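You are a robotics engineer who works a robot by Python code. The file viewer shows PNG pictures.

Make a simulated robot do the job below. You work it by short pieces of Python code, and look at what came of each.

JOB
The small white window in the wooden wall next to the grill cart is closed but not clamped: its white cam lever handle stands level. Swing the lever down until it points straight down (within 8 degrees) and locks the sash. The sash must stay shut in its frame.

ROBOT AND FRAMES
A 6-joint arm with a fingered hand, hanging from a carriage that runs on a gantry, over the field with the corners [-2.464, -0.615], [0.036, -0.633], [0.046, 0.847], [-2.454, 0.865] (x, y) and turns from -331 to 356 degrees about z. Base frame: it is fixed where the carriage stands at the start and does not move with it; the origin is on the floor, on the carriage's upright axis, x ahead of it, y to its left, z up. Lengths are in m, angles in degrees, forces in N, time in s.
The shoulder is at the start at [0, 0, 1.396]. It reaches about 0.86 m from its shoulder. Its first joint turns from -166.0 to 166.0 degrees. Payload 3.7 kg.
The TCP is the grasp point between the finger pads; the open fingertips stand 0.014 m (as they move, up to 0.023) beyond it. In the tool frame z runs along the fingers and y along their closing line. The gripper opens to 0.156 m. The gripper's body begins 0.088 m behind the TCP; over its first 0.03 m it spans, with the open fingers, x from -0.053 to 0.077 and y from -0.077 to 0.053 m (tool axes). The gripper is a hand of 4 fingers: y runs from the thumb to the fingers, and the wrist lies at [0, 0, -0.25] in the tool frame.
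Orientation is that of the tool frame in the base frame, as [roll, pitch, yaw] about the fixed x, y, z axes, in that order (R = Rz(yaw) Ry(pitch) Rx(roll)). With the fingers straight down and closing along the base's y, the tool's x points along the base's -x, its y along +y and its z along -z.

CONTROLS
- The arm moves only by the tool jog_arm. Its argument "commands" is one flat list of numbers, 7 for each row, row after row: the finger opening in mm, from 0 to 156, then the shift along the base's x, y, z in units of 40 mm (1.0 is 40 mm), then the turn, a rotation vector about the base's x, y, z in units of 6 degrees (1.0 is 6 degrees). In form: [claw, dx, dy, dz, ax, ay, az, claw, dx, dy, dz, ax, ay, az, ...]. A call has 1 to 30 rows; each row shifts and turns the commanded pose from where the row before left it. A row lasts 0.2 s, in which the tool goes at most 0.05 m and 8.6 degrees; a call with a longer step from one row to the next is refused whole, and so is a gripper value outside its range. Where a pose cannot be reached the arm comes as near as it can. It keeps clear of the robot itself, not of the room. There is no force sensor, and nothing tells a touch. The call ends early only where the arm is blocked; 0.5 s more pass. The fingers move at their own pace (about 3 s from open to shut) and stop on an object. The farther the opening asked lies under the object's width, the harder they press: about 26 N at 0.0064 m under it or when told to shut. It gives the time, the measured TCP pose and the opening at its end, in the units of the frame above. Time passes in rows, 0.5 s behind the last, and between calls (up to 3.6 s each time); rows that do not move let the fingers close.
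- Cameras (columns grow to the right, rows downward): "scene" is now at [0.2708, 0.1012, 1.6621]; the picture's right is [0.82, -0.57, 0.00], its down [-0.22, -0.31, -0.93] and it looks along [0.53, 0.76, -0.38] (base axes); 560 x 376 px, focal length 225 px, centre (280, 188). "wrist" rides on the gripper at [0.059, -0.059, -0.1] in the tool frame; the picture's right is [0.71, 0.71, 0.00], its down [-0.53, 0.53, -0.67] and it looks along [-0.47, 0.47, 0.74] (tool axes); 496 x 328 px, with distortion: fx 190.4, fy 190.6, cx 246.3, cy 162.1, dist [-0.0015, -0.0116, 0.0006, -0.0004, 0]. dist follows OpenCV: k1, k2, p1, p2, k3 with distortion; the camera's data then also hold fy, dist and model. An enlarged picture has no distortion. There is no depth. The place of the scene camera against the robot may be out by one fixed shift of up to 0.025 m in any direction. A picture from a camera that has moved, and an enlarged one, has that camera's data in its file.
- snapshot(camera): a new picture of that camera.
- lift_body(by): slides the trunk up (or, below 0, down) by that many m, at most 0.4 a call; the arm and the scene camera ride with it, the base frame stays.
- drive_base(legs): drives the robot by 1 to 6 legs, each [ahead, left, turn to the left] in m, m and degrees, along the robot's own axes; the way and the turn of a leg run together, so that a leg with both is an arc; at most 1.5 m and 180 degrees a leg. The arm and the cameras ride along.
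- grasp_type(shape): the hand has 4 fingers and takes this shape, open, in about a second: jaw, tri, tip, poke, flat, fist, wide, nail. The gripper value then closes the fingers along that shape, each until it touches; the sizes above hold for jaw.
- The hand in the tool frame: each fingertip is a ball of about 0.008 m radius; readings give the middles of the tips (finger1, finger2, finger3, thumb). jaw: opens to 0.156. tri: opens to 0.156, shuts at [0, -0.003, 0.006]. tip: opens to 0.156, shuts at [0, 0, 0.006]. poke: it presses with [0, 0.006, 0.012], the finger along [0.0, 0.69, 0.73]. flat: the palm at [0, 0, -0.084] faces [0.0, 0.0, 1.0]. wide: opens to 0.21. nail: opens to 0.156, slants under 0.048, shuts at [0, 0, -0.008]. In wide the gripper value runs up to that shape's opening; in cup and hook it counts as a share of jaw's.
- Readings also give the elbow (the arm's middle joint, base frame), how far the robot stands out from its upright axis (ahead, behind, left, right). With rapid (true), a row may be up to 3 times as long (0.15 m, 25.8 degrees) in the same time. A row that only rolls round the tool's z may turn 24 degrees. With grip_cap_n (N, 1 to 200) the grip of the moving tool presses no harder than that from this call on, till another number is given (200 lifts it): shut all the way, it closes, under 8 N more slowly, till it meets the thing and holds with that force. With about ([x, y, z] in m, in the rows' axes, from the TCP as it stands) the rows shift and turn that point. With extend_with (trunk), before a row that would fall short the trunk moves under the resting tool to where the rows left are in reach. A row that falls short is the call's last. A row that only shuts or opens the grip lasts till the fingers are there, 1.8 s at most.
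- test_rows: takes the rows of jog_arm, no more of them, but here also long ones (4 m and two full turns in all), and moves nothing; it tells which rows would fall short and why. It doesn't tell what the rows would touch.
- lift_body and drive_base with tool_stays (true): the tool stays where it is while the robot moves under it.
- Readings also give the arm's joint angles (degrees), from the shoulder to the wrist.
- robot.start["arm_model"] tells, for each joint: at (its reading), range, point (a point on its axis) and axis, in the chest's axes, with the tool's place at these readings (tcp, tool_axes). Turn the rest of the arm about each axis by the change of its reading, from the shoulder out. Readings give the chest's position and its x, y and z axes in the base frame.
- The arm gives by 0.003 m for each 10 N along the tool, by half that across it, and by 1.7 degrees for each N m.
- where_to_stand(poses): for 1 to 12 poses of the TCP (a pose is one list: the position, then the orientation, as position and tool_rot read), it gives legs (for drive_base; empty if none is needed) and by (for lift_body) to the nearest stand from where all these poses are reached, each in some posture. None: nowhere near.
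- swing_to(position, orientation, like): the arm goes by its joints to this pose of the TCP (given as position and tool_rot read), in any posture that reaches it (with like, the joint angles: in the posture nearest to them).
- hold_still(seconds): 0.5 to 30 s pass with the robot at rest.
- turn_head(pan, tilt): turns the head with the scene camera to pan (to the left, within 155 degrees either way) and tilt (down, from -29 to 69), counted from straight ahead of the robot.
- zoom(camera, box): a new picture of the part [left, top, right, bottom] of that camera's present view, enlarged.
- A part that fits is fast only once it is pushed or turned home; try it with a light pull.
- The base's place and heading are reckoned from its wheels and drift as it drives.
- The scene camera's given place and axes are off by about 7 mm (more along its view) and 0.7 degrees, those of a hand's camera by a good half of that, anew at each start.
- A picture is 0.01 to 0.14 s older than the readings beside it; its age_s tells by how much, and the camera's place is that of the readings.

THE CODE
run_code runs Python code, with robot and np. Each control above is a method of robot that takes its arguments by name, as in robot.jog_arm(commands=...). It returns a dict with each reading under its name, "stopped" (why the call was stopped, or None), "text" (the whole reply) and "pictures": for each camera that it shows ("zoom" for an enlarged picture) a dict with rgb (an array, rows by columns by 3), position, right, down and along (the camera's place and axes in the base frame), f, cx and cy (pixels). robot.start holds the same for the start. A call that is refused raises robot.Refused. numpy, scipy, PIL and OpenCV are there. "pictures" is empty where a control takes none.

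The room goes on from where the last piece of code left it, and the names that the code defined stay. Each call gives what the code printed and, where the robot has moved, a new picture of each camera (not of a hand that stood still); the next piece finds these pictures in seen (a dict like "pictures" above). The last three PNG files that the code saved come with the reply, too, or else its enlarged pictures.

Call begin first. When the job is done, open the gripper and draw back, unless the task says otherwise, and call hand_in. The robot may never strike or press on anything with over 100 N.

Request:
begin()

```text
The code runs in /workdir/runs/start0.
time_s: 0.0
position: [0.1154, 0.4938, 0.9887]
tool_rot: [-180.0, -0.1, -180.0]
width: 0.1557
shape: jaw
fingertips: [[0.0858, 0.0002, 0.0063], [0.0005, 0.0862, 0.0059], [-0.0865, 0.0002, 0.0061], [0.0, -0.0859, 0.0057]]
joint angles: [-76.8, 41.1, 0.0, 72.8, 0.0, -113.9, -13.2]
elbow: [0.0585, 0.2453, 1.1632]
trunk travel left (down, up): [-0.542, 0.137]
robot x, y, heading: [-0.003, 0.0005, -0.1]
stands out: [0.297, 0.094, 0.588, 0.094]
chest position: [0.0003, -0.0006, 1.3958]
chest axes: [[1.0, 0.0, 0.0], [0.0, 1.0, 0.0], [0.0, 0.0, 1.0]]
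head pan, tilt: [55.0, 22.2]
at 0 s; pictures: scene, wrist
```

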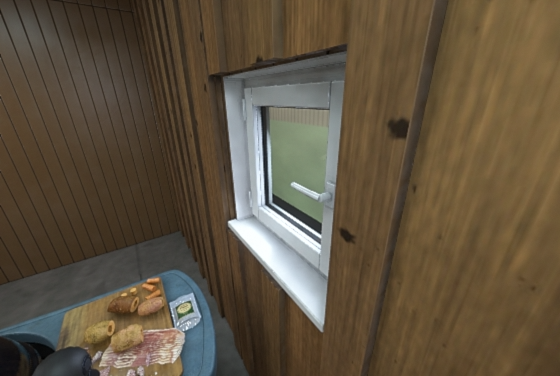

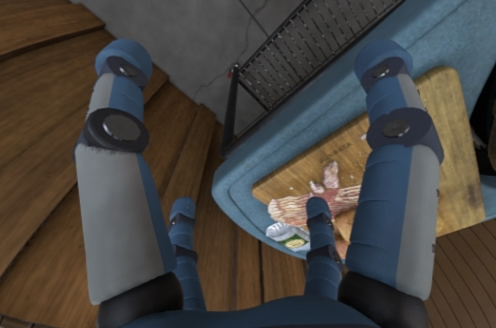

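```python
import json
s=robot.start
for k,v in s.items():
    if k not in('pictures','text'): print(k,v)
for c,p in s['pictures'].items():
    print(c,{k:v for k,v in p.items() if k!='rgb'})
z=robot.zoom(camera='scene',box=[200,40,380,260])
z2=robot.zoom(camera='scene',box=[275,160,355,225])
print({k:v for k,v in z2['pictures']['zoom'].items() if k!='rgb'})
```

```text
stopped None
time_s 0.0
position [0.1154, 0.4938, 0.9887]
tool_rot [-180.0, -0.1, -180.0]
width 0.1557
shape jaw
fingertips [[0.0858, 0.0002, 0.0063], [0.0005, 0.0862, 0.0059], [-0.0865, 0.0002, 0.0061], [0.0, -0.0859, 0.0057]]
joint angles [-76.8, 41.1, 0.0, 72.8, 0.0, -113.9, -13.2]
elbow [0.0585, 0.2453, 1.1632]
trunk travel left (down, up) [-0.542, 0.137]
robot x, y, heading [-0.003, 0.0005, -0.1]
stands out [0.297, 0.094, 0.588, 0.094]
chest position [0.0003, -0.0006, 1.3958]
chest axes [[1.0, 0.0, 0.0], [0.0, 1.0, 0.0], [0.0, 0.0, 1.0]]
head pan, tilt [55.0, 22.2]
arm_model {'at': [-76.78, 41.12, 0.0, 72.82, 0.0, -113.93, -13.22], 'range': [[-164.0, 164.0], [-66.0, 124.0], [0.0, 0.0], [2.0, 147.0], [-84.0, 84.0], [-115.0, 115.0], [-172.0, 172.0]], 'point': [[0.0, 0.0, 0.0984], [0.0, 0.0, 0.0], [0.0153, 0.0652, -0.0767], [0.0571, 0.243, -0.2326], [0.1006, 0.4281, -0.1866], [0.1158, 0.4932, -0.1569], [0.1158, 0.4932, -0.2269]], 'axis': [[0.0, 0.0, -1.0], [0.9735, -0.2286, 0.0], [0.0, 0.0, 0.0], [0.9735, -0.2286, 0.0], [0.0928, 0.395, -0.914], [0.9735, -0.2286, 0.0], [0.0, 0.0, -1.0]], 'slides': [False, False, False, False, False, False, False], 'tcp': [0.1158, 0.4932, -0.4073], 'tool_axes': [[-1.0, -0.0001, 0.0], [-0.0001, 1.0, 0.0], [0.0, 0.0, -1.0]]}
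scene {'position': array([0.2708, 0.1012, 1.6621]), 'right': array([ 0.8192, -0.5735,  0.    ]), 'down': array([-0.2166, -0.3094, -0.9259]), 'along': array([ 0.5311,  0.7585, -0.3777]), 'f': 225.3, 'cx': 280.0, 'cy': 188.0, 'age_s': 0.04}
wrist {'position': array([0.0571, 0.4332, 1.088 ]), 'right': array([-7.071e-01,  7.071e-01,  2.000e-04]), 'down': array([0.5256, 0.5255, 0.6691]), 'along': array([ 0.473 ,  0.4732, -0.7432]), 'f': 190.4, 'cx': 246.3, 'cy': 162.1, 'fy': 190.6, 'dist': array([-0.0015, -0.0116,  0.0006, -0.0004,  0.    ]), 'model': 'radial', 'age_s': 0.042}
{'position': array([0.2708, 0.1012, 1.6621]), 'right': array([ 0.8192, -0.5735,  0.    ]), 'down': array([-0.2166, -0.3094, -0.9259]), 'along': array([ 0.5311,  0.7585, -0.3777]), 'f': 1303.2, 'cx': 77.5, 'cy': 162.0, 'age_s': 0.04}
at 0 s; pictures: 002_zoom.png, 003_zoom.png
```

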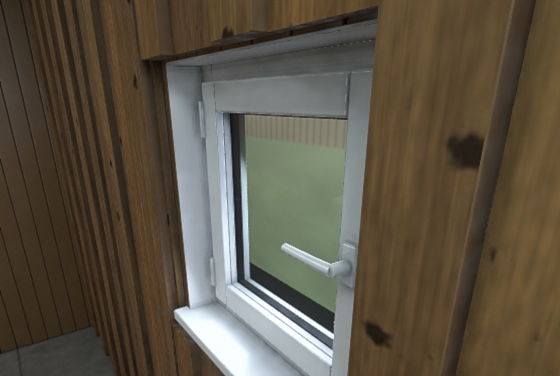

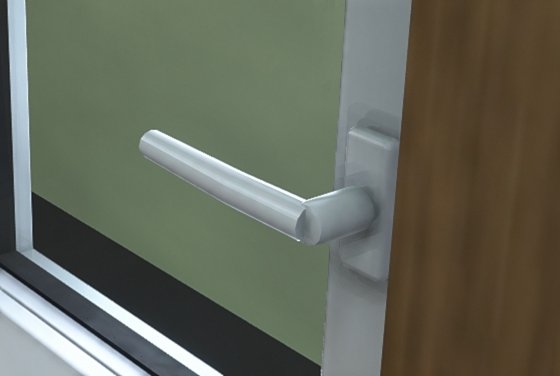

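```python
from PIL import Image
import cv2
P={}
def keep(name,p):
    P[name]=p
    Image.fromarray(p['rgb']).save(name+'.png')
P['s0']=s['pictures']['scene']; P['z0']=z['pictures']['zoom']; P['z0b']=z2['pictures']['zoom']
ims=[]
for pan,tilt in [(0,30),(100,40),(150,45),(55,60)]:
    r=robot.turn_head(pan=pan,tilt=tilt)
    p=robot.snapshot(camera='scene')['pictures']['scene']
    P[f'h{pan}_{tilt}']=p
    print(pan,tilt,p['position'],p['along'])
    ims.append(p['rgb'])
Image.fromarray(np.vstack([np.hstack(ims[:2]),np.hstack(ims[2:])])).save('look.png')
r=robot.turn_head(pan=55,tilt=22.2)
```

```text
0 30 [ 3.1920e-01 -1.0000e-04  1.6456e+00] [ 0.8662 -0.001  -0.4996]
100 40 [0.1807 0.1086 1.6253] [-0.1338  0.7535 -0.6437]
150 45 [0.1094 0.0525 1.616 ] [-0.611   0.3542 -0.708 ]
55 60 [0.2478 0.0681 1.5913] [ 0.2869  0.4086 -0.8664]
at 9 s; pictures: scene, wrist, look.png
```

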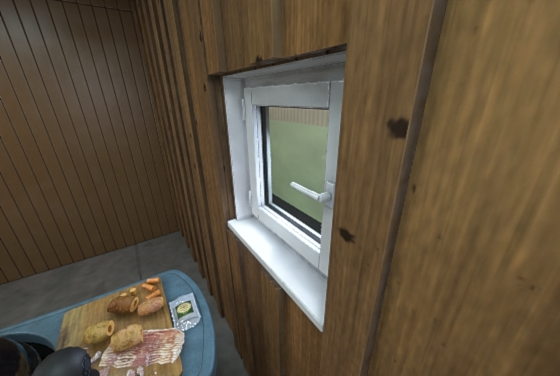

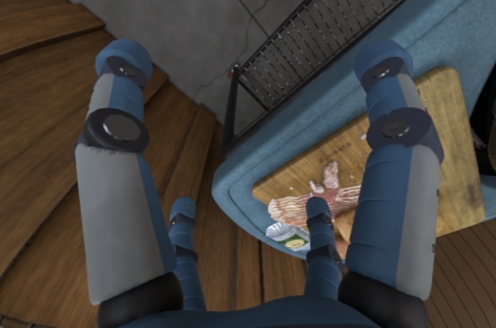

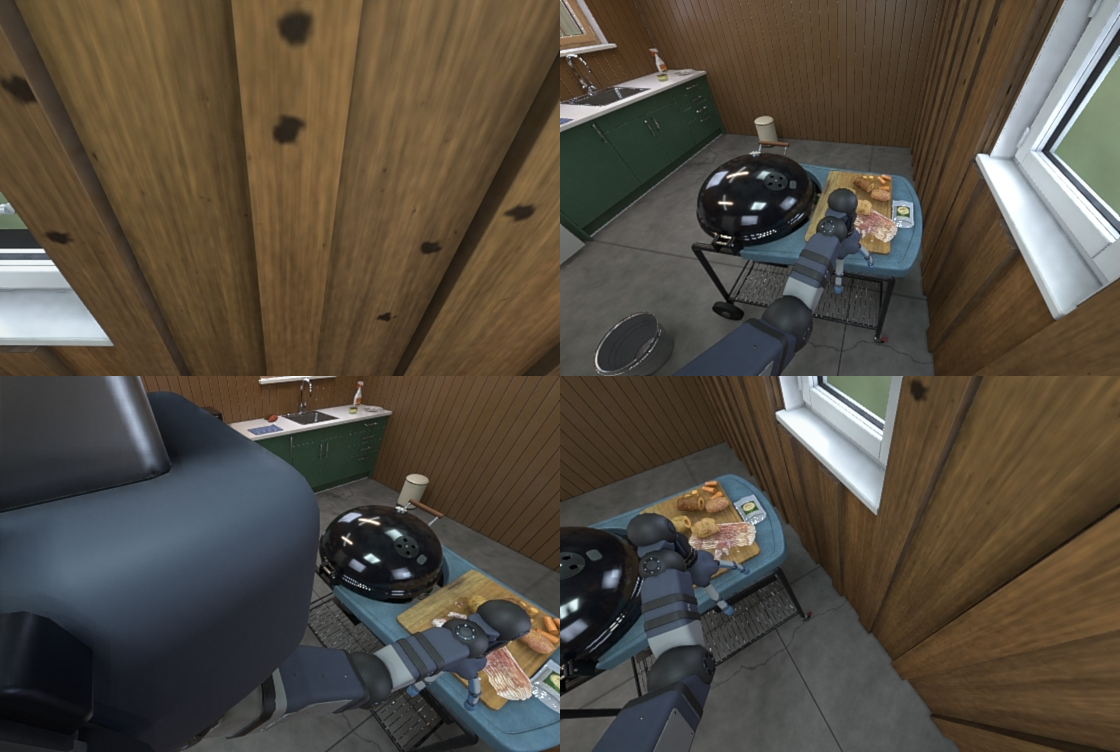

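```python
def ray(p,u,v):
    if 'dist' in p and p.get('dist') is not None:
        K=np.array([[p['f'],0,p['cx']],[0,p.get('fy',p['f']),p['cy']],[0,0,1]])
        x,y=cv2.undistortPoints(np.array([[[u,v]]],float),K,np.array(p['dist']))[0,0]
    else:
        x=(u-p['cx'])/p['f']; y=(v-p['cy'])/p.get('fy',p['f'])
    d=x*np.array(p['right'])+y*np.array(p['down'])+np.array(p['along'])
    return np.array(p['position']),d/np.linalg.norm(d)
def proj(p,X):
    d=np.array(X)-p['position']
    c=np.array([d@p['right'],d@p['down'],d@p['along']])
    if 'dist' in p and p.get('dist') is not None:
        K=np.array([[p['f'],0,p['cx']],[0,p.get('fy',p['f']),p['cy']],[0,0,1]])
        return cv2.projectPoints(c[None],np.zeros(3),np.zeros(3),K,np.array(p['dist']))[0][0,0]
    return np.array([p['cx']+p['f']*c[0]/c[2],p['cy']+p.get('fy',p['f'])*c[1]/c[2]])
def tri(obs):
    A=np.zeros((3,3));b=np.zeros(3)
    for p,u,v in obs:
        o,d=ray(p,u,v);M=np.eye(3)-np.outer(d,d);A+=M;b+=M@o
    X=np.linalg.solve(A,b)
    return X,[np.round(proj(p,X)-[u,v],1) for p,u,v in obs]
def show(r):
    for k in ['stopped','position','tool_rot','width','joint angles','elbow','robot x, y, heading','chest position','trunk travel left (down, up)','stands out']:
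        print(k,r.get(k))
r=robot.lift_body(by=0.13);show(r)
P['s1']=robot.snapshot(camera='scene')['pictures']['scene']
P['z1']=robot.zoom(camera='scene',box=[200,70,380,290])['pictures']['zoom']
```

```text
stopped None
position [0.1157, 0.4933, 1.1186]
tool_rot [-180.0, -0.1, -180.0]
width 0.1557
joint angles [-76.8, 41.2, 0.0, 72.7, 0.0, -113.9, -13.2]
elbow [0.0592, 0.2435, 1.2919]
robot x, y, heading [-0.003, 0.0005, -0.1]
chest position [0.001, -0.0002, 1.5249]
trunk travel left (down, up) [-0.672, 0.007]
stands out [0.297, 0.094, 0.588, 0.094]
at 11 s; pictures: scene, wrist, 016_zoom.png
```

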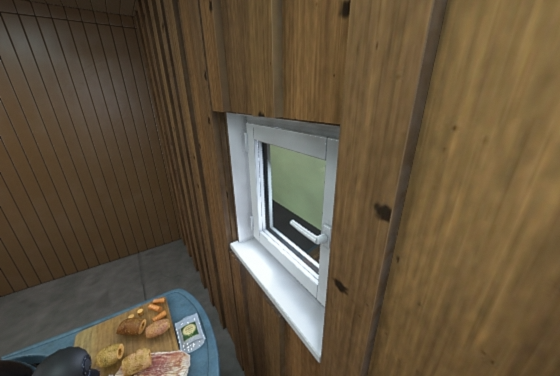

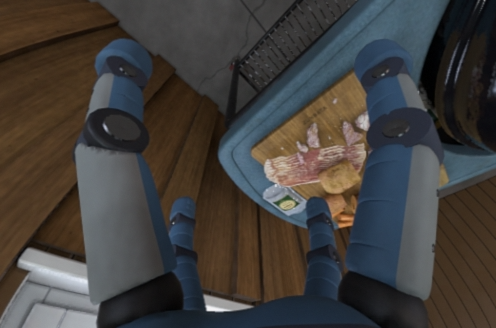

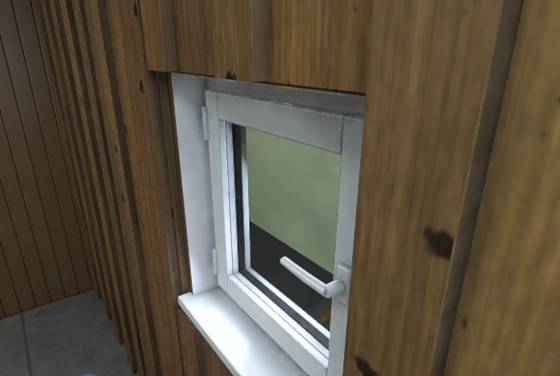

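```python
for n,a,b in [('tip',(284,248),(283,260)),('elbow',(332,270),(328,292)),('sill far',(175,311),(179,298)),('top far',(144,60),(149,71)),('top near',(379,7),(366,94)),('glass tr',(347,116),(343,153))]:
    print(n,*tri([(P['z0'],*a),(P['z1'],*b)]))
print('sill near',*tri([(P['s0'],322,331),(P['s1'],319,362)]))
print('knot',*tri([(P['s0'],398,128),(P['s1'],383,213)]))
print('knot',*tri([(P['s0'],347,235),(P['s1'],341,286)]))
```

```text
tip [0.66712423 0.60025779 1.41200916] [array([0.6, 0. ]), array([-0.5,  0. ])]
elbow [0.65304081 0.46588112 1.42339298] [array([1.2, 0.1]), array([-1. , -0.1])]
sill far [0.60723803 1.00889083 1.10460508] [array([ 0.4, -0.1]), array([-0.3,  0.1])]
top far [0.59592122 1.02107866 1.734804  ] [array([-0.4, -0. ]), array([ 0.4, -0. ])]
top near [0.61237333 0.39217531 1.74163774] [array([ 0.8, -0. ]), array([-0.6, -0. ])]
glass tr [0.70551687 0.50796326 1.63555742] [array([ 2., -0.]), array([-1.8, -0. ])]
sill near [0.59563902 0.37091356 1.08894834] [array([0.3, 0. ]), array([-0.2, -0.1])]
knot [0.58139095 0.26460507 1.62219666] [array([1.1, 0. ]), array([-0.9, -0.2])]
knot [0.58994269 0.3286805  1.41295433] [array([0.7, 0.1]), array([-0.6, -0.1])]
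at 11 s; pictures: none, as the robot has not moved
```

```python
from scipy.spatial.transform import Rotation as Rot
last=r
def Rof(r): return Rot.from_euler('xyz',r['tool_rot'],degrees=True)
def rows_to(p0,R0,p1,R1,claw,step=0.03,astep=6):
    dp=np.array(p1)-np.array(p0); rv=(R1*R0.inv()).as_rotvec(degrees=True)
    n=int(max(1,np.ceil(np.linalg.norm(dp)/step),np.ceil(np.linalg.norm(rv)/astep)))
    return [[claw,*(dp/n/0.04),*(rv/n/6)] for i in range(n)]
flat=lambda rows:[float(x) for r_ in rows for x in r_]
def Rtool(zdir,camdir):
    z=np.array(zdir,float);z/=np.linalg.norm(z)
    c=np.array(camdir,float);c-=z*(c@z);c/=np.linalg.norm(c)   # (x - y)/sqrt2
    e=np.cross(z,c)  # (x + y)/sqrt2
    x=(c+e)/2**.5;y=(e-c)/2**.5
    return Rot.from_matrix(np.c_[x,y,z])
R0=Rof(last);p0=np.array(last['position'])
zd=np.array([np.cos(np.radians(25)),np.sin(np.radians(25)),-0.25]);zd/=np.linalg.norm(zd)
for cam in [(0,0,1),(0,1,0),(0,-1,0),(0,0,-1)]:
    R1=Rtool(zd,cam)
    p1=np.array([0.08,0.45,1.42])+0.25*zd
    rows=rows_to(p0,R0,p1,R1,156,0.03,7.5)
    print(cam,p1,len(rows),np.round((R1*R0.inv()).as_rotvec(degrees=True)))
    print(robot.test_rows(commands=flat(rows))['text'])
```

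```text
(0, 0, 1) [0.29981193 0.55249998 1.35936609] 22 [-83. -59. 129.]
would fall short: row 2, 6, 7, 8, 9, 10, 11, 12, 13, 14, 15, 16, 17, 18, 19, 20, 21, 22 (row 2: joint 5 at its end (1 is at the shoulder); short by 0.013 m and 7.0 degrees; another posture of the arm reaches the last pose; with extend_with the robot looks for a place from which the rows are in reach)
fingertips at the last pose, as now bent (base frame): [[0.345, 0.506, 1.416], [0.318, 0.494, 1.298], [0.267, 0.604, 1.297], [0.293, 0.617, 1.415]]
(0, 1, 0) [0.29981193 0.55249998 1.35936609] 18 [ 88. -11. -97.]
would fall short: row 12, 13, 14, 15, 16, 17, 18 (row 12: joint 4 at its end (1 is at the shoulder); short by 0.007 m and 3.0 degrees; another posture of the arm reaches the last pose; with extend_with the robot looks for a place from which the rows are in reach)
fingertips at the last pose, as now bent (base frame): [[0.297, 0.611, 1.423], [0.345, 0.5, 1.41], [0.312, 0.5, 1.293], [0.264, 0.61, 1.306]]
(0, -1, 0) [0.29981193 0.55249998 1.35936609] 13 [ -9. -79.  54.]
would fall short: row 2, 3, 4, 5, 6, 7, 8, 9, 10, 11, 12, 13 (row 2: joint 5 at its end (1 is at the shoulder); short by 0.024 m and 7.0 degrees; another posture of the arm reaches the last pose; with extend_with the robot looks for a place from which the rows are in reach)
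fingertips at the last pose, as now bent (base frame): [[0.314, 0.5, 1.292], [0.266, 0.611, 1.305], [0.298, 0.611, 1.423], [0.346, 0.5, 1.409]]
(0, 0, -1) [0.29981193 0.55249998 1.35936609] 11 [ 44. -63. -17.]
would fall short: row 4, 6, 7, 8, 9, 10, 11 (row 4: joint 5 at its end (1 is at the shoulder); short by 0.019 m and 5.0 degrees; another posture of the arm reaches the last pose; with extend_with the robot looks for a place from which the rows are in reach)
fingertips at the last pose, as now bent (base frame): [[0.266, 0.604, 1.299], [0.293, 0.616, 1.417], [0.344, 0.506, 1.417], [0.317, 0.494, 1.299]]
at 11 s; pictures: scene, wrist
```

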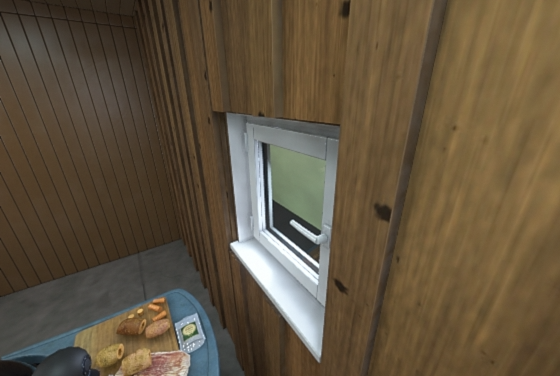

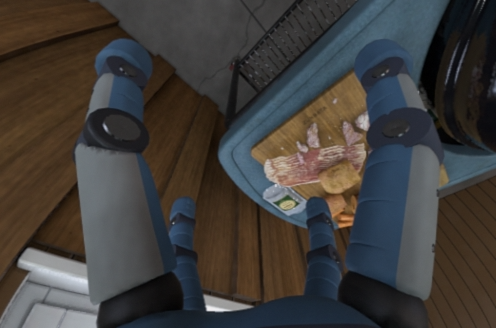

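```python
am=s['arm_model']
def fk(q,chest=np.zeros(3)):
    T=np.eye(4);pts=[]
    for i in range(7):
        a=np.array(am['axis'][i]);pt=np.array(am['point'][i])
        pts.append(T[:3,:3]@pt+T[:3,3]+chest)
        if np.linalg.norm(a)<.5: continue
        Rm=Rot.from_rotvec(a/np.linalg.norm(a)*np.radians(q[i]-am['at'][i])).as_matrix()
        M=np.eye(4);M[:3,:3]=Rm;M[:3,3]=pt-Rm@pt
        T=T@M
    p=T[:3,:3]@np.array(am['tcp'])+T[:3,3]+chest
    return p,Rot.from_matrix(T[:3,:3]@np.array(am['tool_axes']).T),pts
from scipy.optimize import least_squares
def ik(p,R,chest,q0):
    idx=[0,1,3,4,5,6]
    def f(x):
        q=np.zeros(7);q[idx]=x
        pp,RR,_=fk(q,chest);return np.r_[(pp-p)*10,(RR*R.inv()).as_rotvec()]
    o=least_squares(f,np.array(q0,float)[idx]);q=np.zeros(7);q[idx]=o.x
    return np.round(q,1),round(o.cost,6)
for ch in [(-0.1,0.5,1.525),(-0.05,0.5,1.525),(0,0.5,1.525),(-0.05,0.5,1.45)]:
  print(ch)
  for p,cam in [((0.45,0.55,1.42),(0,0,1)),((0.67,0.57,1.45),(0,0,1)),((0.67,0.49,1.32),(0,1,0))]:
    q,c=ik(np.array(p),Rtool((1,0,0),cam),np.array(ch),[0,40,0,80,0,-40,0]);print(p,q,c,np.round(fk(q,np.array(ch))[2][3],2))
robot.turn_head(pan=100,tilt=40)
keep('g1',robot.snapshot(camera='scene')['pictures']['scene'])
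Image.fromarray(np.hstack([P['h100_40']['rgb'],P['g1']['rgb']])).resize((1680,564)).save('g.png')
```

```text
(-0.1, 0.5, 1.525)
(0.45, 0.55, 1.42) [-16.6  19.1   0.  131.1  31.  -56.3 108.4] 0.0 [0.04 0.54 1.22]
(0.67, 0.57, 1.45) [ -9.2  50.3   0.   72.8  10.9 -32.6 129.1] 0.0 [0.18 0.55 1.34]
(0.67, 0.49, 1.32) [  1.3  41.9   0.   60.7  -1.3 -12.7  45.3] 0.0 [0.15 0.49 1.3 ]
(-0.05, 0.5, 1.525)
(0.45, 0.55, 1.42) [-24.5  16.8   0.  142.6  52.3 -58.4  87.2] 0.0 [0.07 0.55 1.21]
(0.67, 0.57, 1.45) [-10.6  42.6   0.   89.5  14.2 -41.3 125.5] 0.0 [0.2  0.55 1.3 ]
(0.67, 0.49, 1.32) [  1.5  32.    0.   79.4  -1.6 -21.4  45.6] 0.0 [0.16 0.49 1.26]
(0, 0.5, 1.525)
(0.45, 0.55, 1.42) [-33.5  30.3   0.  164.1 110.7 -53.8  19.9] 0.0 [0.17 0.61 1.25]
(0.67, 0.57, 1.45) [-12.7  36.4   0.  103.6  19.3 -48.3 120.3] 0.0 [0.22 0.55 1.27]
(0.67, 0.49, 1.32) [  1.7  23.6   0.   94.   -1.9 -27.6  45.9] 0.0 [0.17 0.49 1.23]
(-0.05, 0.5, 1.45)
(0.45, 0.55, 1.42) [-19.5  57.6   0.  161.2 150.5 -47.3 -22.4] 0.0 [0.24 0.6  1.3 ]
(0.67, 0.57, 1.45) [-11.2  51.1   0.   91.2  17.9 -50.9 120.9] 0.0 [0.23 0.56 1.26]
(0.67, 0.49, 1.32) [  1.5  36.7   0.   87.8  -1.8 -34.4  46. ] 0.0 [0.18 0.49 1.2 ]
at 13 s; pictures: scene, wrist, g1.png, g.png
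```

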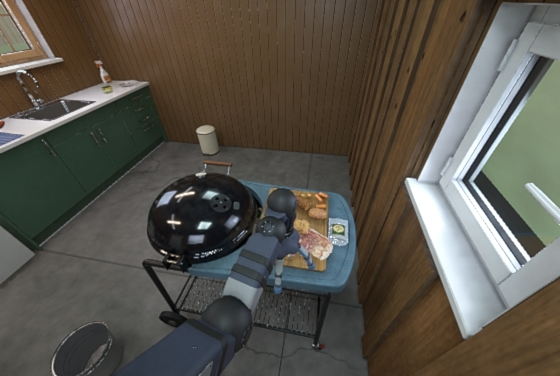

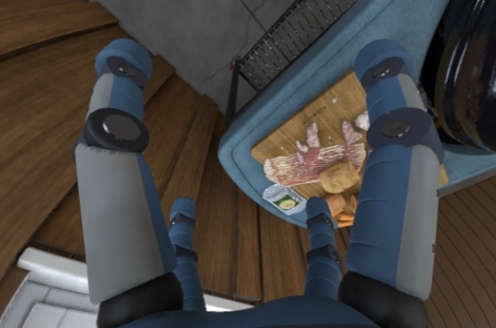

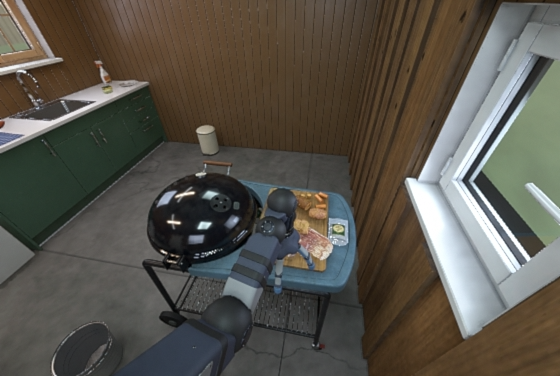

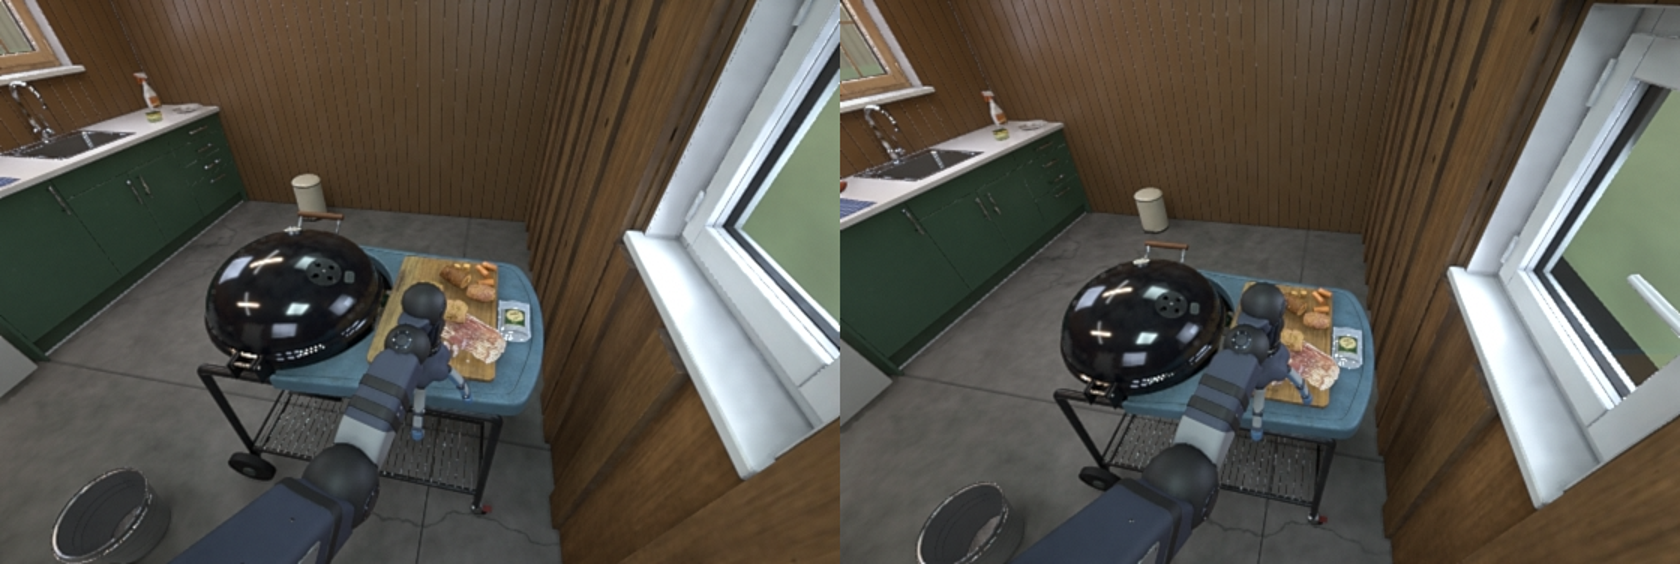

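```python
a,b=P['h100_40'],P['g1']
for n,u,v in [('vent',(323,271),(1171,303)),('handle',(321,216),(1167,246)),('packet',(515,322),(1349,345)),('hinge',(243,362),(1099,390))]:
    print(n,*tri([(a,u[0]/1.5,u[1]/1.5),(b,(v[0]-840)/1.5,v[1]/1.5)]))
last=robot.hold_still(seconds=0.5)
def jpath(q1,claw,n,r=None):
    r=r or last
    q0=np.array(r['joint angles']);ch=np.array(r['chest position'])
    rows=[];pp,RR,_=fk(q0,ch)
    for t in np.linspace(0,1,n+1)[1:]:
        p,R,_=fk(q0+(np.array(q1)-q0)*t,ch)
        rows.append([claw,*((p-pp)/0.04),*((R*RR.inv()).as_rotvec(degrees=True)/6)]);pp,RR=p,R
    print('end',pp,RR.as_matrix()[:,2])
    return rows
rows=jpath([-76.8,25,0,118,0,-55,-13.2],156,16)
print(robot.test_rows(commands=flat(rows))['text'])
```

```text
vent [-0.23698953  0.83272127  1.00738826] [array([ 0.5, -0.1]), array([-0.4,  0.1])]
handle [-0.36658289  1.12891945  1.01520784] [array([ 0.2, -0. ]), array([-0.2,  0. ])]
packet [0.3772241  1.01718228 0.70816642] [array([0.2, 0.1]), array([-0.2, -0.1])]
hinge [-0.36194103  0.55714461  0.90511648] [array([ 0.5, -0.3]), array([-0.5,  0.3])]
end [0.14099011 0.59695085 1.41435474] [ 0.22812427  0.97300007 -0.03507392]
every row is in reach
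fingertips at the last pose, as now bent (base frame): [[0.06, 0.621, 1.395], [0.123, 0.61, 1.498], [0.223, 0.584, 1.434], [0.16, 0.595, 1.331]]
at 13 s; pictures: scene, wrist
```

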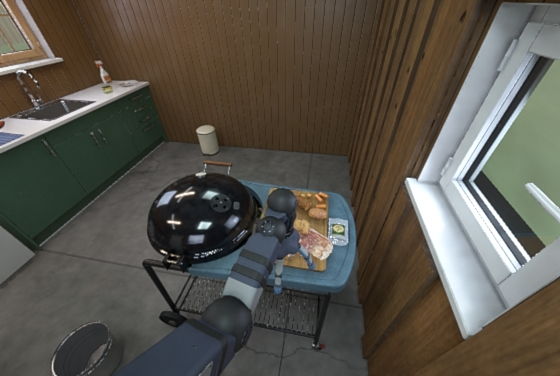

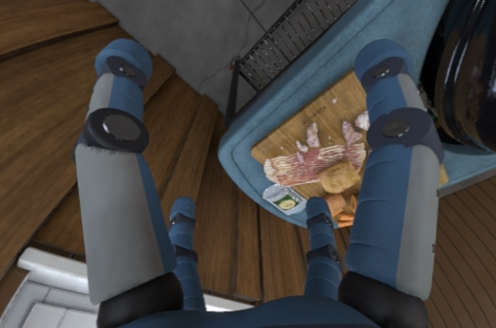

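```python
last=robot.jog_arm(commands=flat(rows));show(last)
last=robot.drive_base(legs=[[-0.2,0,0]]);show(last)
rows=jpath([0,25,0,118,0,-53,135],156,30)
t=robot.test_rows(commands=flat(rows));print(t['text'])
```

```text
stopped None
position [0.1397, 0.596, 1.4153]
tool_rot [92.1, 13.2, 167.3]
width 0.1557
joint angles [-76.6, 25.1, 0.0, 118.1, -0.3, -55.3, -13.0]
elbow [0.039, 0.169, 1.2346]
robot x, y, heading [-0.003, 0.0005, -0.1]
chest position [0.001, -0.0002, 1.5249]
trunk travel left (down, up) [-0.672, 0.007]
stands out [0.235, 0.094, 0.63, 0.094]
stopped None
position [-0.0599, 0.5967, 1.413]
tool_rot [92.2, 13.4, 167.5]
width 0.1557
joint angles [-76.8, 25.0, 0.0, 118.2, 0.0, -55.3, -13.3]
elbow [-0.1608, 0.1692, 1.2327]
robot x, y, heading [-0.197, -0.0027, 0.1]
chest position [-0.198, 0.0008, 1.5262]
trunk travel left (down, up) [-0.672, 0.007]
stands out [0.235, 0.094, 0.63, 0.094]
end [4.15494396e-01 8.68511788e-04 1.42439355e+00] [ 9.99999981e-01  8.84955178e-05 -1.74532924e-04]
every row is in reach
fingertips at the last pose, as now bent (base frame): [[0.42, -0.06, 1.485], [0.42, -0.06, 1.363], [0.42, 0.061, 1.363], [0.42, 0.061, 1.485]]
at 19 s; pictures: scene, wrist
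```

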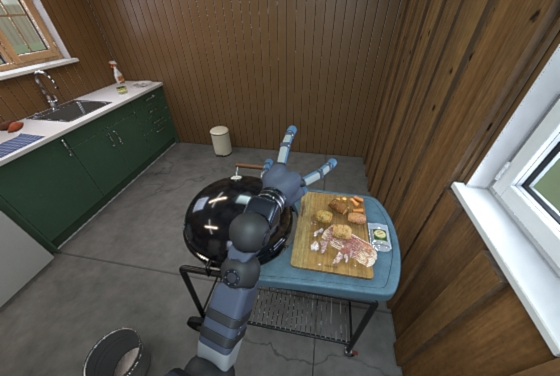

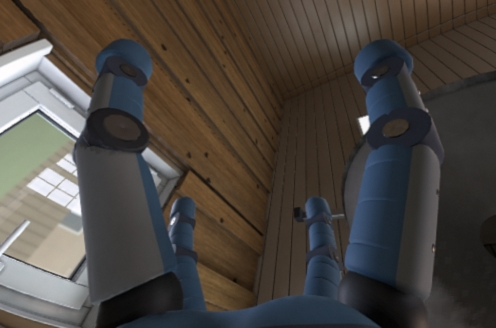

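```python
last=robot.jog_arm(commands=flat(rows));show(last)
if not last['stopped']:
    last=robot.drive_base(legs=[[0,0.52,0]]);show(last)
last=robot.turn_head(pan=0,tilt=28)
```

```text
stopped None
position [0.4132, 0.0, 1.4235]
tool_rot [-90.1, -44.8, -90.2]
width 0.1557
joint angles [-0.3, 25.0, 0.0, 118.0, 0.8, -53.0, 134.6]
elbow [-0.025, 0.0015, 1.2288]
robot x, y, heading [-0.2001, -0.0013, 0.2]
chest position [-0.199, -0.0009, 1.5255]
trunk travel left (down, up) [-0.672, 0.007]
stands out [0.629, 0.094, 0.108, 0.094]
stopped stopped in leg 1: the robot was blocked (the scanner: something stands in the base's way); the commanded pose is now the measured one
position [0.4136, 0.3926, 1.4245]
tool_rot [-90.1, -44.8, -90.1]
width 0.1557
joint angles [-0.3, 25.0, 0.0, 118.0, 1.0, -53.0, 134.3]
elbow [-0.0264, 0.3949, 1.2306]
robot x, y, heading [-0.1977, 0.3969, 0.3]
chest position [-0.1992, 0.3899, 1.526]
trunk travel left (down, up) [-0.672, 0.007]
stands out [0.629, 0.094, 0.108, 0.094]
at 34 s; pictures: scene, wrist
```

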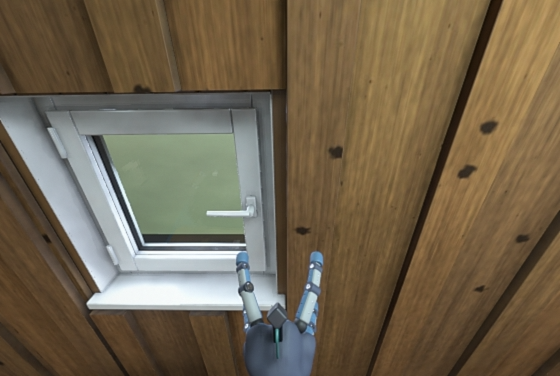

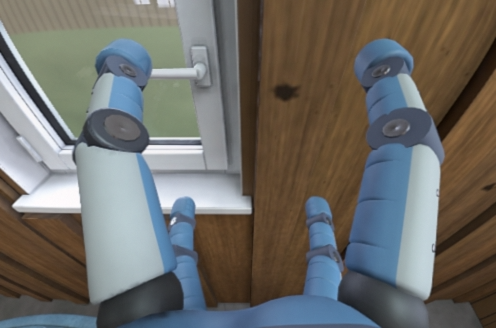

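```python
P['s2']=robot.snapshot(camera='scene')['pictures']['scene']
P['w2']=robot.snapshot(camera='wrist')['pictures']['wrist']
keep('z2',robot.zoom(camera='scene',box=[190,175,290,242])['pictures']['zoom'])
keep('zw2',robot.zoom(camera='wrist',box=[130,20,270,113])['pictures']['zoom'])
robot.turn_head(pan=110,tilt=60)
keep('g2',robot.snapshot(camera='scene')['pictures']['scene'])
last=robot.turn_head(pan=0,tilt=28)
```

```text
at 39 s; pictures: scene, wrist, z2.png, zw2.png, g2.png
```

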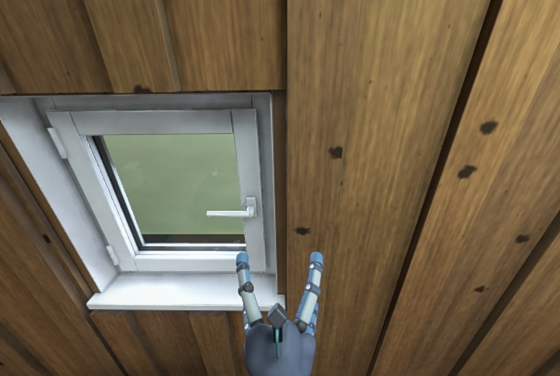

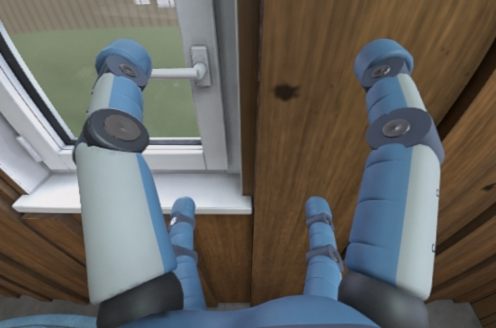

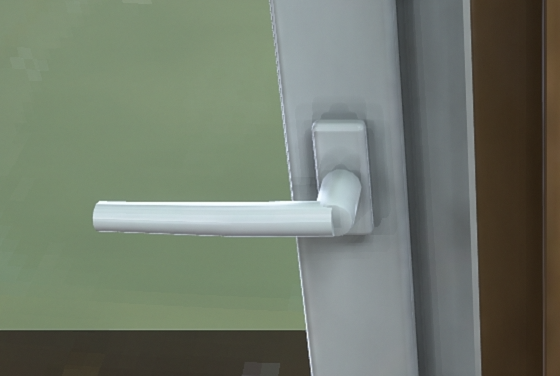

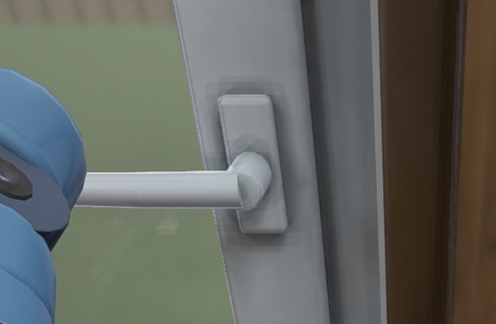

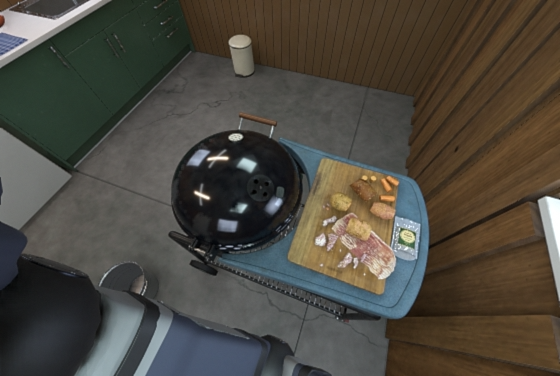

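```python
def go(p1,R1=None,claw=156,step=0.025,astep=6,**kw):
    global last
    R0=Rof(last);R1=R0 if R1 is None else R1
    rows=rows_to(last['position'],R0,p1,R1,claw,step,astep)
    t=robot.test_rows(commands=flat(rows))['text']
    if not t.startswith('every'): print(t);return
    last=robot.jog_arm(commands=flat(rows),**kw)
    print(last['stopped'],last['position'],last['tool_rot'],last['width'],last['joint angles'])
RU=Rtool((1,0,0),(0,0,1))
go([0.49,0.53,1.42],RU)
last=robot.drive_base(legs=[[0.13,0,0]],tool_stays=True);show(last)
last=robot.turn_head(pan=15,tilt=28)
```

```text
None [0.4889, 0.5317, 1.4191] [-90.1, -44.9, -90.2] 0.1557 [-21.8, 38.5, 0.0, 91.2, 27.9, -36.2, 117.8]
stopped None
position [0.4873, 0.5315, 1.4186]
tool_rot [-90.0, -44.9, -90.0]
width 0.1557
joint angles [-34.0, 25.8, 0.0, 122.6, 52.3, -44.7, 92.7]
elbow [0.0779, 0.4892, 1.2321]
robot x, y, heading [-0.0711, 0.3951, 0.1]
chest position [-0.072, 0.3907, 1.5256]
trunk travel left (down, up) [-0.672, 0.007]
stands out [0.575, 0.094, 0.235, 0.094]
at 45 s; pictures: scene, wrist
```

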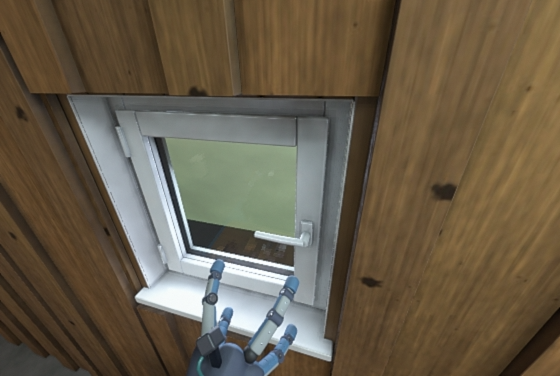

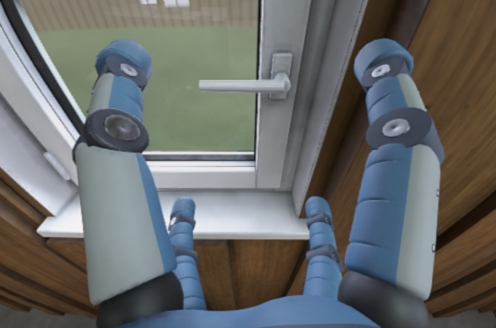

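```python
def wz(name,X,half=75):
    p=robot.snapshot(camera='wrist')['pictures']['wrist'];P[name+'_full']=p
    u,v=proj(p,X);h=half*328/496
    u=np.clip(u,half,496-half);v=np.clip(v,h,328-h)
    keep(name,robot.zoom(camera='wrist',box=[int(u-half),int(v-h),int(u+half),int(v+h)])['pictures']['zoom'])
    print(name,{k:v for k,v in P[name].items() if k!='rgb'})
C=[0.67,0.53,1.425]
wz('a',C)
go([0.53,0.54,1.50],RU);wz('b',C,90)
go([0.53,0.54,1.39],RU);wz('c',C,100)
```

```text
a {'position': array([0.3879, 0.5298, 1.5008]), 'right': array([ 0.0011, -1.    , -0.0022]), 'down': array([-0.6673,  0.0009, -0.7447]), 'along': array([ 0.7447,  0.0022, -0.6673]), 'f': 615.5, 'cx': 248.7, 'cy': 476.3, 'age_s': 0.049}
None [0.5304, 0.5392, 1.4986] [-90.0, -44.9, -90.0] 0.1557 [-32.1, 42.7, 0.0, 115.0, 59.1, -51.4, 82.5]
b {'position': array([0.4301, 0.5376, 1.5823]), 'right': array([-0.001 , -1.    , -0.0013]), 'down': array([-0.6676,  0.0017, -0.7445]), 'along': array([ 7.445e-01,  2.000e-04, -6.676e-01]), 'f': 517.3, 'cx': 234.9, 'cy': 243.0, 'age_s': 0.043}
None [0.5284, 0.5405, 1.3909] [-90.0, -44.9, -90.0] 0.1557 [-30.0, 25.9, 0.0, 110.2, 40.0, -38.5, 107.5]
c {'position': array([0.4279, 0.5404, 1.4746]), 'right': array([ 0.001 , -1.    , -0.0025]), 'down': array([-0.6682,  0.0011, -0.7439]), 'along': array([ 0.7439,  0.0024, -0.6682]), 'f': 458.1, 'cx': 226.0, 'cy': 396.6, 'age_s': 0.054}
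at 47 s; pictures: scene, wrist, a.png, b.png, c.png
```

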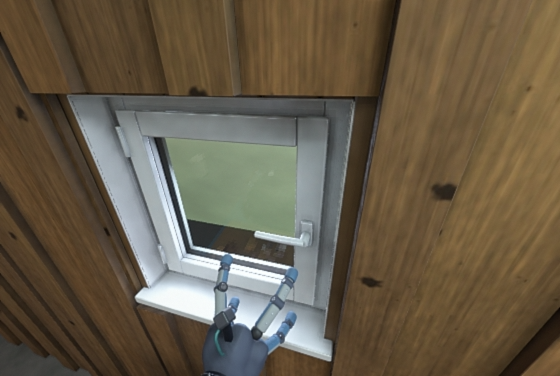

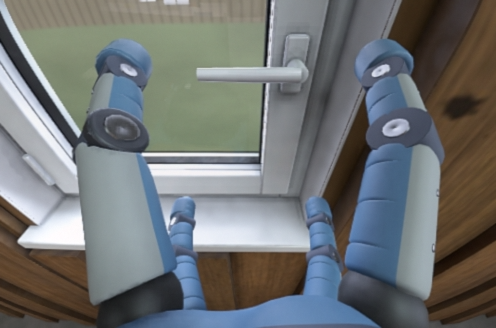

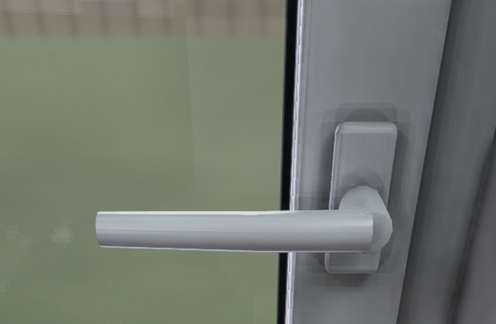

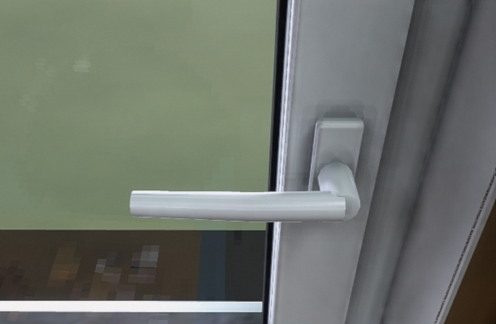

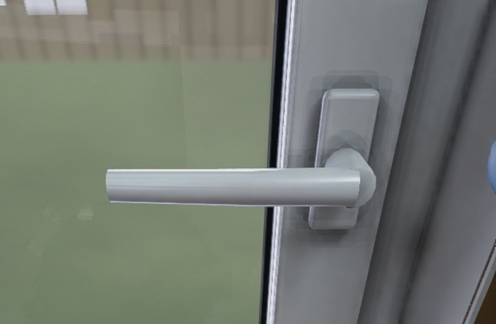

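```python
A,B,Cc=P['a'],P['b'],P['c']
for n,a,b,c in [('tip',(98,229),(131,203),(108,185)),('elbow',(371,231),(344,207),(358,187)),('plate tl',(337,124),(318,120),(326,91)),('plate tr',(395,124),(363,120),(378,91))]:
    print(n,*tri([(A,*a),(B,*b),(Cc,*c)]))
print('plate bl',*tri([(A,326,271),(Cc,310,228)]))
print('plate br',*tri([(A,378,271),(Cc,355,228)]))
# with scene cams
print('tip scene',*tri([(P['z2'],95,216),(P['z0b'],148,143),(P['z1'],283,260)]))
print('elbow scene',*tri([(P['z2'],332,220),(P['z0b'],305,222),(P['z1'],328,292)]))
print('tip all',*tri([(A,98,229),(B,131,203),(Cc,108,185),(P['z0b'],148,143)]))
Af,Bf,Cf=P['a_full'],P['b_full'],P['c_full']
print('sill far',*tri([(Af,38,230),(Cf,18,242)]))
Image.fromarray(Bf['rgb']).resize((992,656)).save('bf.png')
```

```text
tip [0.66766127 0.59833954 1.40010772] [array([-1.1, -1.9]), array([-1.4,  0.4]), array([2.6, 1.4])]
elbow [0.66365143 0.47584791 1.40026994] [array([ 0.8, -1.5]), array([-1. ,  0.1]), array([0.4, 1.2])]
plate tl [0.7023249  0.48992833 1.43421794] [array([ 0.9, -1.9]), array([-1.4,  0.2]), array([0.8, 1.4])]
plate tr [0.70245213 0.4636657  1.43413457] [array([ 0.9, -1.9]), array([-1.5,  0.2]), array([0.9, 1.4])]
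plate bl [0.70482087 0.48946996 1.36381557] [array([-0.2, -0.6]), array([0.3, 0.5])]
plate br [0.70763812 0.46119773 1.3625906 ] [array([-0.2, -0.7]), array([0.2, 0.6])]
tip scene [0.67196334 0.6085862  1.40560039] [array([ 0.5, -9.4]), array([0.1, 7. ]), array([-1.2,  0.3])]
elbow scene [0.66764173 0.48336729 1.40697392] [array([  0.5, -10.5]), array([3.7, 9.9]), array([-2.6,  0.1])]
tip all [0.66181563 0.59732811 1.40603889] [array([ -3.6, -10.9]), array([-2.6, -1.7]), array([ 0.3, -7.6]), array([-2. , 16.9])]
sill far [0.58227448 0.96520212 1.13770156] [array([-0.1, -0. ]), array([0., 0.])]
at 47 s; pictures: bf.png
```

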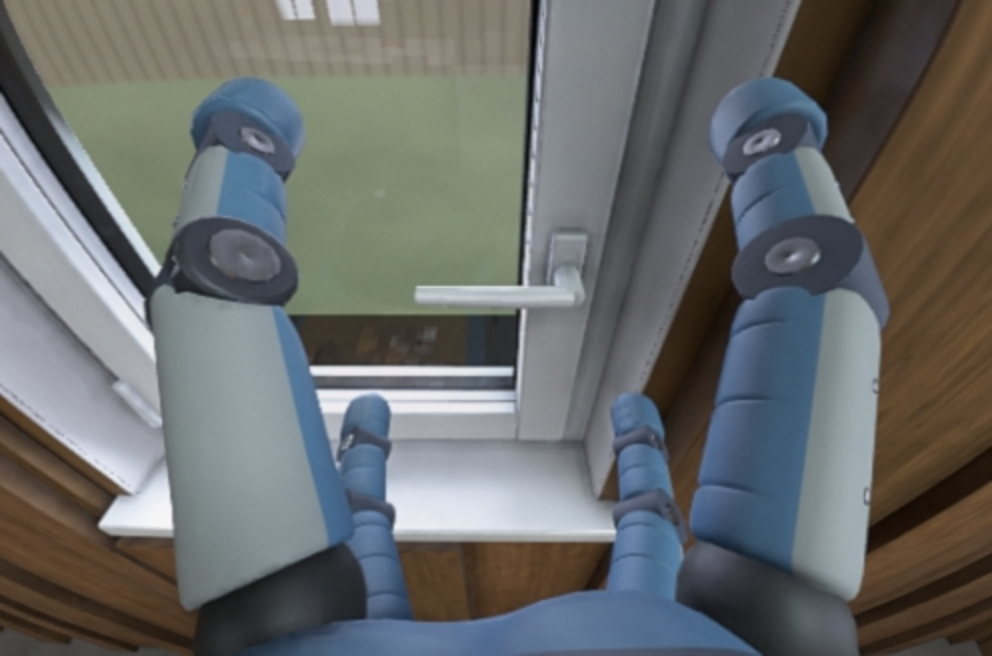

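```python
go([0.53,0.57,1.45],RU)
last=robot.jog_arm(commands=[0,0,0,0,0,0,0]*3);print(last['width'],last['fingertips'])
last=robot.hold_still(seconds=1.5);print(last['width'],last['fingertips'])
p=robot.snapshot(camera='scene')['pictures']['scene']
u,v=proj(p,last['position']);print(u,v)
keep('hz',robot.zoom(camera='scene',box=[int(u-90),int(v-50),int(u+90),int(v+71)])['pictures']['zoom'])
```

```text
None [0.5299, 0.57, 1.4497] [-90.0, -44.9, -90.0] 0.1557 [-35.1, 36.2, 0.0, 109.9, 51.8, -42.7, 94.4]
0.0 [[0.0096, 0.0005, 0.0076], [-0.0001, 0.0093, 0.008], [-0.008, -0.0001, 0.0078], [0.0005, -0.0089, 0.0082]]
0.0 [[0.0072, -0.0003, 0.0072], [0.0005, 0.0067, 0.0074], [-0.007, 0.0001, 0.0071], [-0.0003, -0.0066, 0.0054]]
245.73529022908215 263.1116358093926
at 56 s; pictures: scene, wrist, hz.png
```

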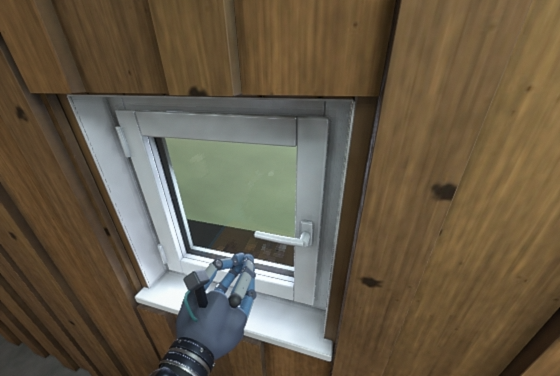

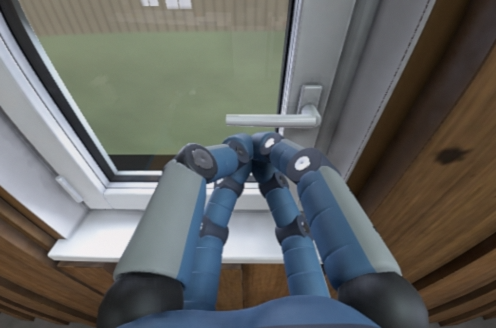

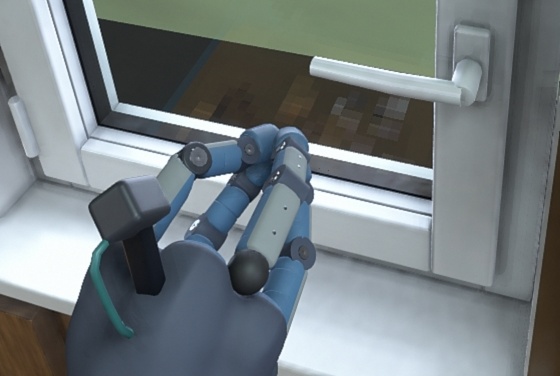

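```python
piv=np.array([0.665,0.476,1.400])
def pose(th,d,r=0.085,x=0.678):
    t=np.radians(th);u=np.array([0,np.cos(t),-np.sin(t)]);tt=np.array([0,-np.sin(t),-np.cos(t)])
    p=piv+r*u-d*tt;p[0]=x
    return p,Rot.from_rotvec([-t,0,0])*RU
ch=np.array(last['chest position']);q=last['joint angles']
for th in (0,30,60,90,100):
    q,c=ik(*pose(th,0.04),ch,q);print(th,q,c)
go([0.56,0.561,1.47],RU,claw=0)
go([0.64,0.561,1.47],RU,claw=0,step=0.015)
def sz(name,X=(0.665,0.53,1.38),half=70):
    p=robot.snapshot(camera='scene')['pictures']['scene'];P[name+'_full']=p
    u,v=proj(p,X);h=half*376/560
    keep(name,robot.zoom(camera='scene',box=[int(u-half),int(v-h),int(u+half),int(v+h)])['pictures']['zoom'])
sz('s3')
```

```text
0 [-22.2  51.    0.   69.3  25.3 -27.9 122.5] 0.0
30 [-23.   48.3   0.   64.   24.7 -20.5  95.9] 0.0
60 [-21.   44.9   0.   60.8  21.7 -14.6  69.3] 0.0
90 [-16.4  41.3   0.   60.8  16.8 -11.7  41.5] 0.0
100 [-14.5  40.3   0.   61.6  14.8 -11.5  32. ] 0.0
None [0.5611, 0.5616, 1.4696] [-89.9, -45.4, -90.2] 0.0 [-31.0, 40.6, 0.0, 104.7, 46.7, -44.5, 97.9]
None [0.6387, 0.5611, 1.4709] [-90.0, -44.9, -90.1] 0.0 [-24.5, 48.4, 0.0, 83.8, 32.0, -37.5, 114.3]
at 58 s; pictures: scene, wrist, s3.png
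```

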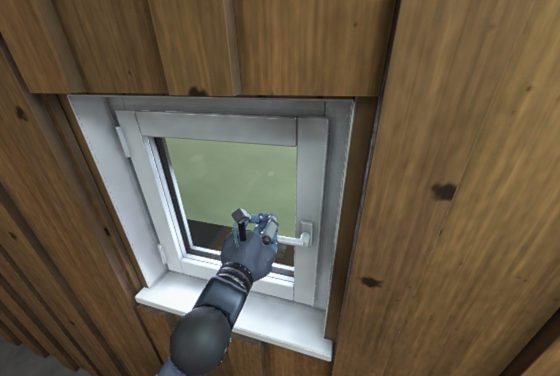

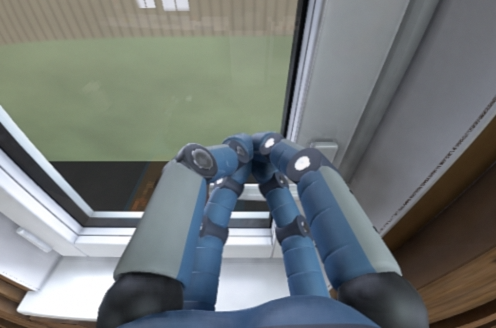

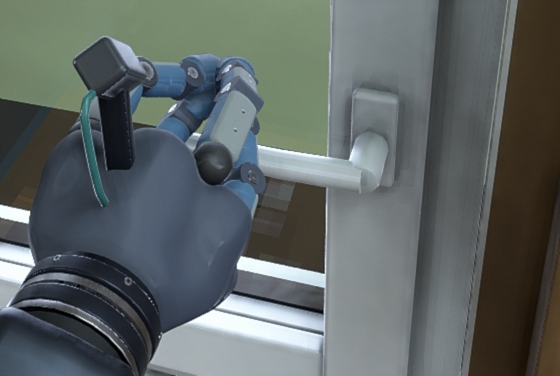

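```python
print(proj(seen['wrist'],[0.665,0.561,1.400]))
go(*pose(0,0.07),claw=0,step=0.01)
go(*pose(0,0.04),claw=0,step=0.005)
print(last['fingertips'])
keep('w4',robot.snapshot(camera='wrist')['pictures']['wrist'])
def arc(th0,th1,d=0.04,dth=2.5,**kw):
    global last
    n=int(np.ceil(abs(th1-th0)/dth));rows=[]
    pp,RR=np.array(last['position']),Rof(last)
    for th in np.linspace(th0,th1,n+1)[1:]:
        p,R=pose(th,d,**kw)
        rows.append([0,*((p-pp)/0.04),*((R*RR.inv()).as_rotvec(degrees=True)/6)]);pp,RR=p,R
    t=robot.test_rows(commands=flat(rows))['text']
    if not t.startswith('every'): print(t);return
    last=robot.jog_arm(commands=flat(rows))
    print(last['stopped'],last['position'],'err',np.round(np.array(last['position'])-pp,4),np.round((Rof(last)*RR.inv()).as_rotvec(degrees=True),1),last['fingertips'])
arc(0,20)
sz('s4')
```

```text
[244.63836563 191.63941066]
None [0.679, 0.5593, 1.4715] [-90.1, -45.0, -89.6] 0.0 [-21.6, 53.6, 0.0, 71.2, 25.7, -32.1, 120.8]
None [0.6766, 0.5613, 1.4416] [-90.1, -44.8, -90.0] 0.0 [-22.0, 51.0, 0.0, 69.7, 25.5, -28.1, 122.4]
[[0.0072, -0.0003, 0.0072], [0.0005, 0.0067, 0.0074], [-0.007, 0.0001, 0.0071], [-0.0003, -0.0066, 0.0054]]
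None [0.6781, 0.5713, 1.4124] err [0.0001 0.0017 0.0039] [ 0.4 -0.1  0.1] [[0.0072, -0.0003, 0.0072], [0.0005, 0.0067, 0.0074], [-0.0057, -0.0013, 0.007], [0.0002, -0.0079, 0.0054]]
at 63 s; pictures: scene, wrist, w4.png, s4.png
```

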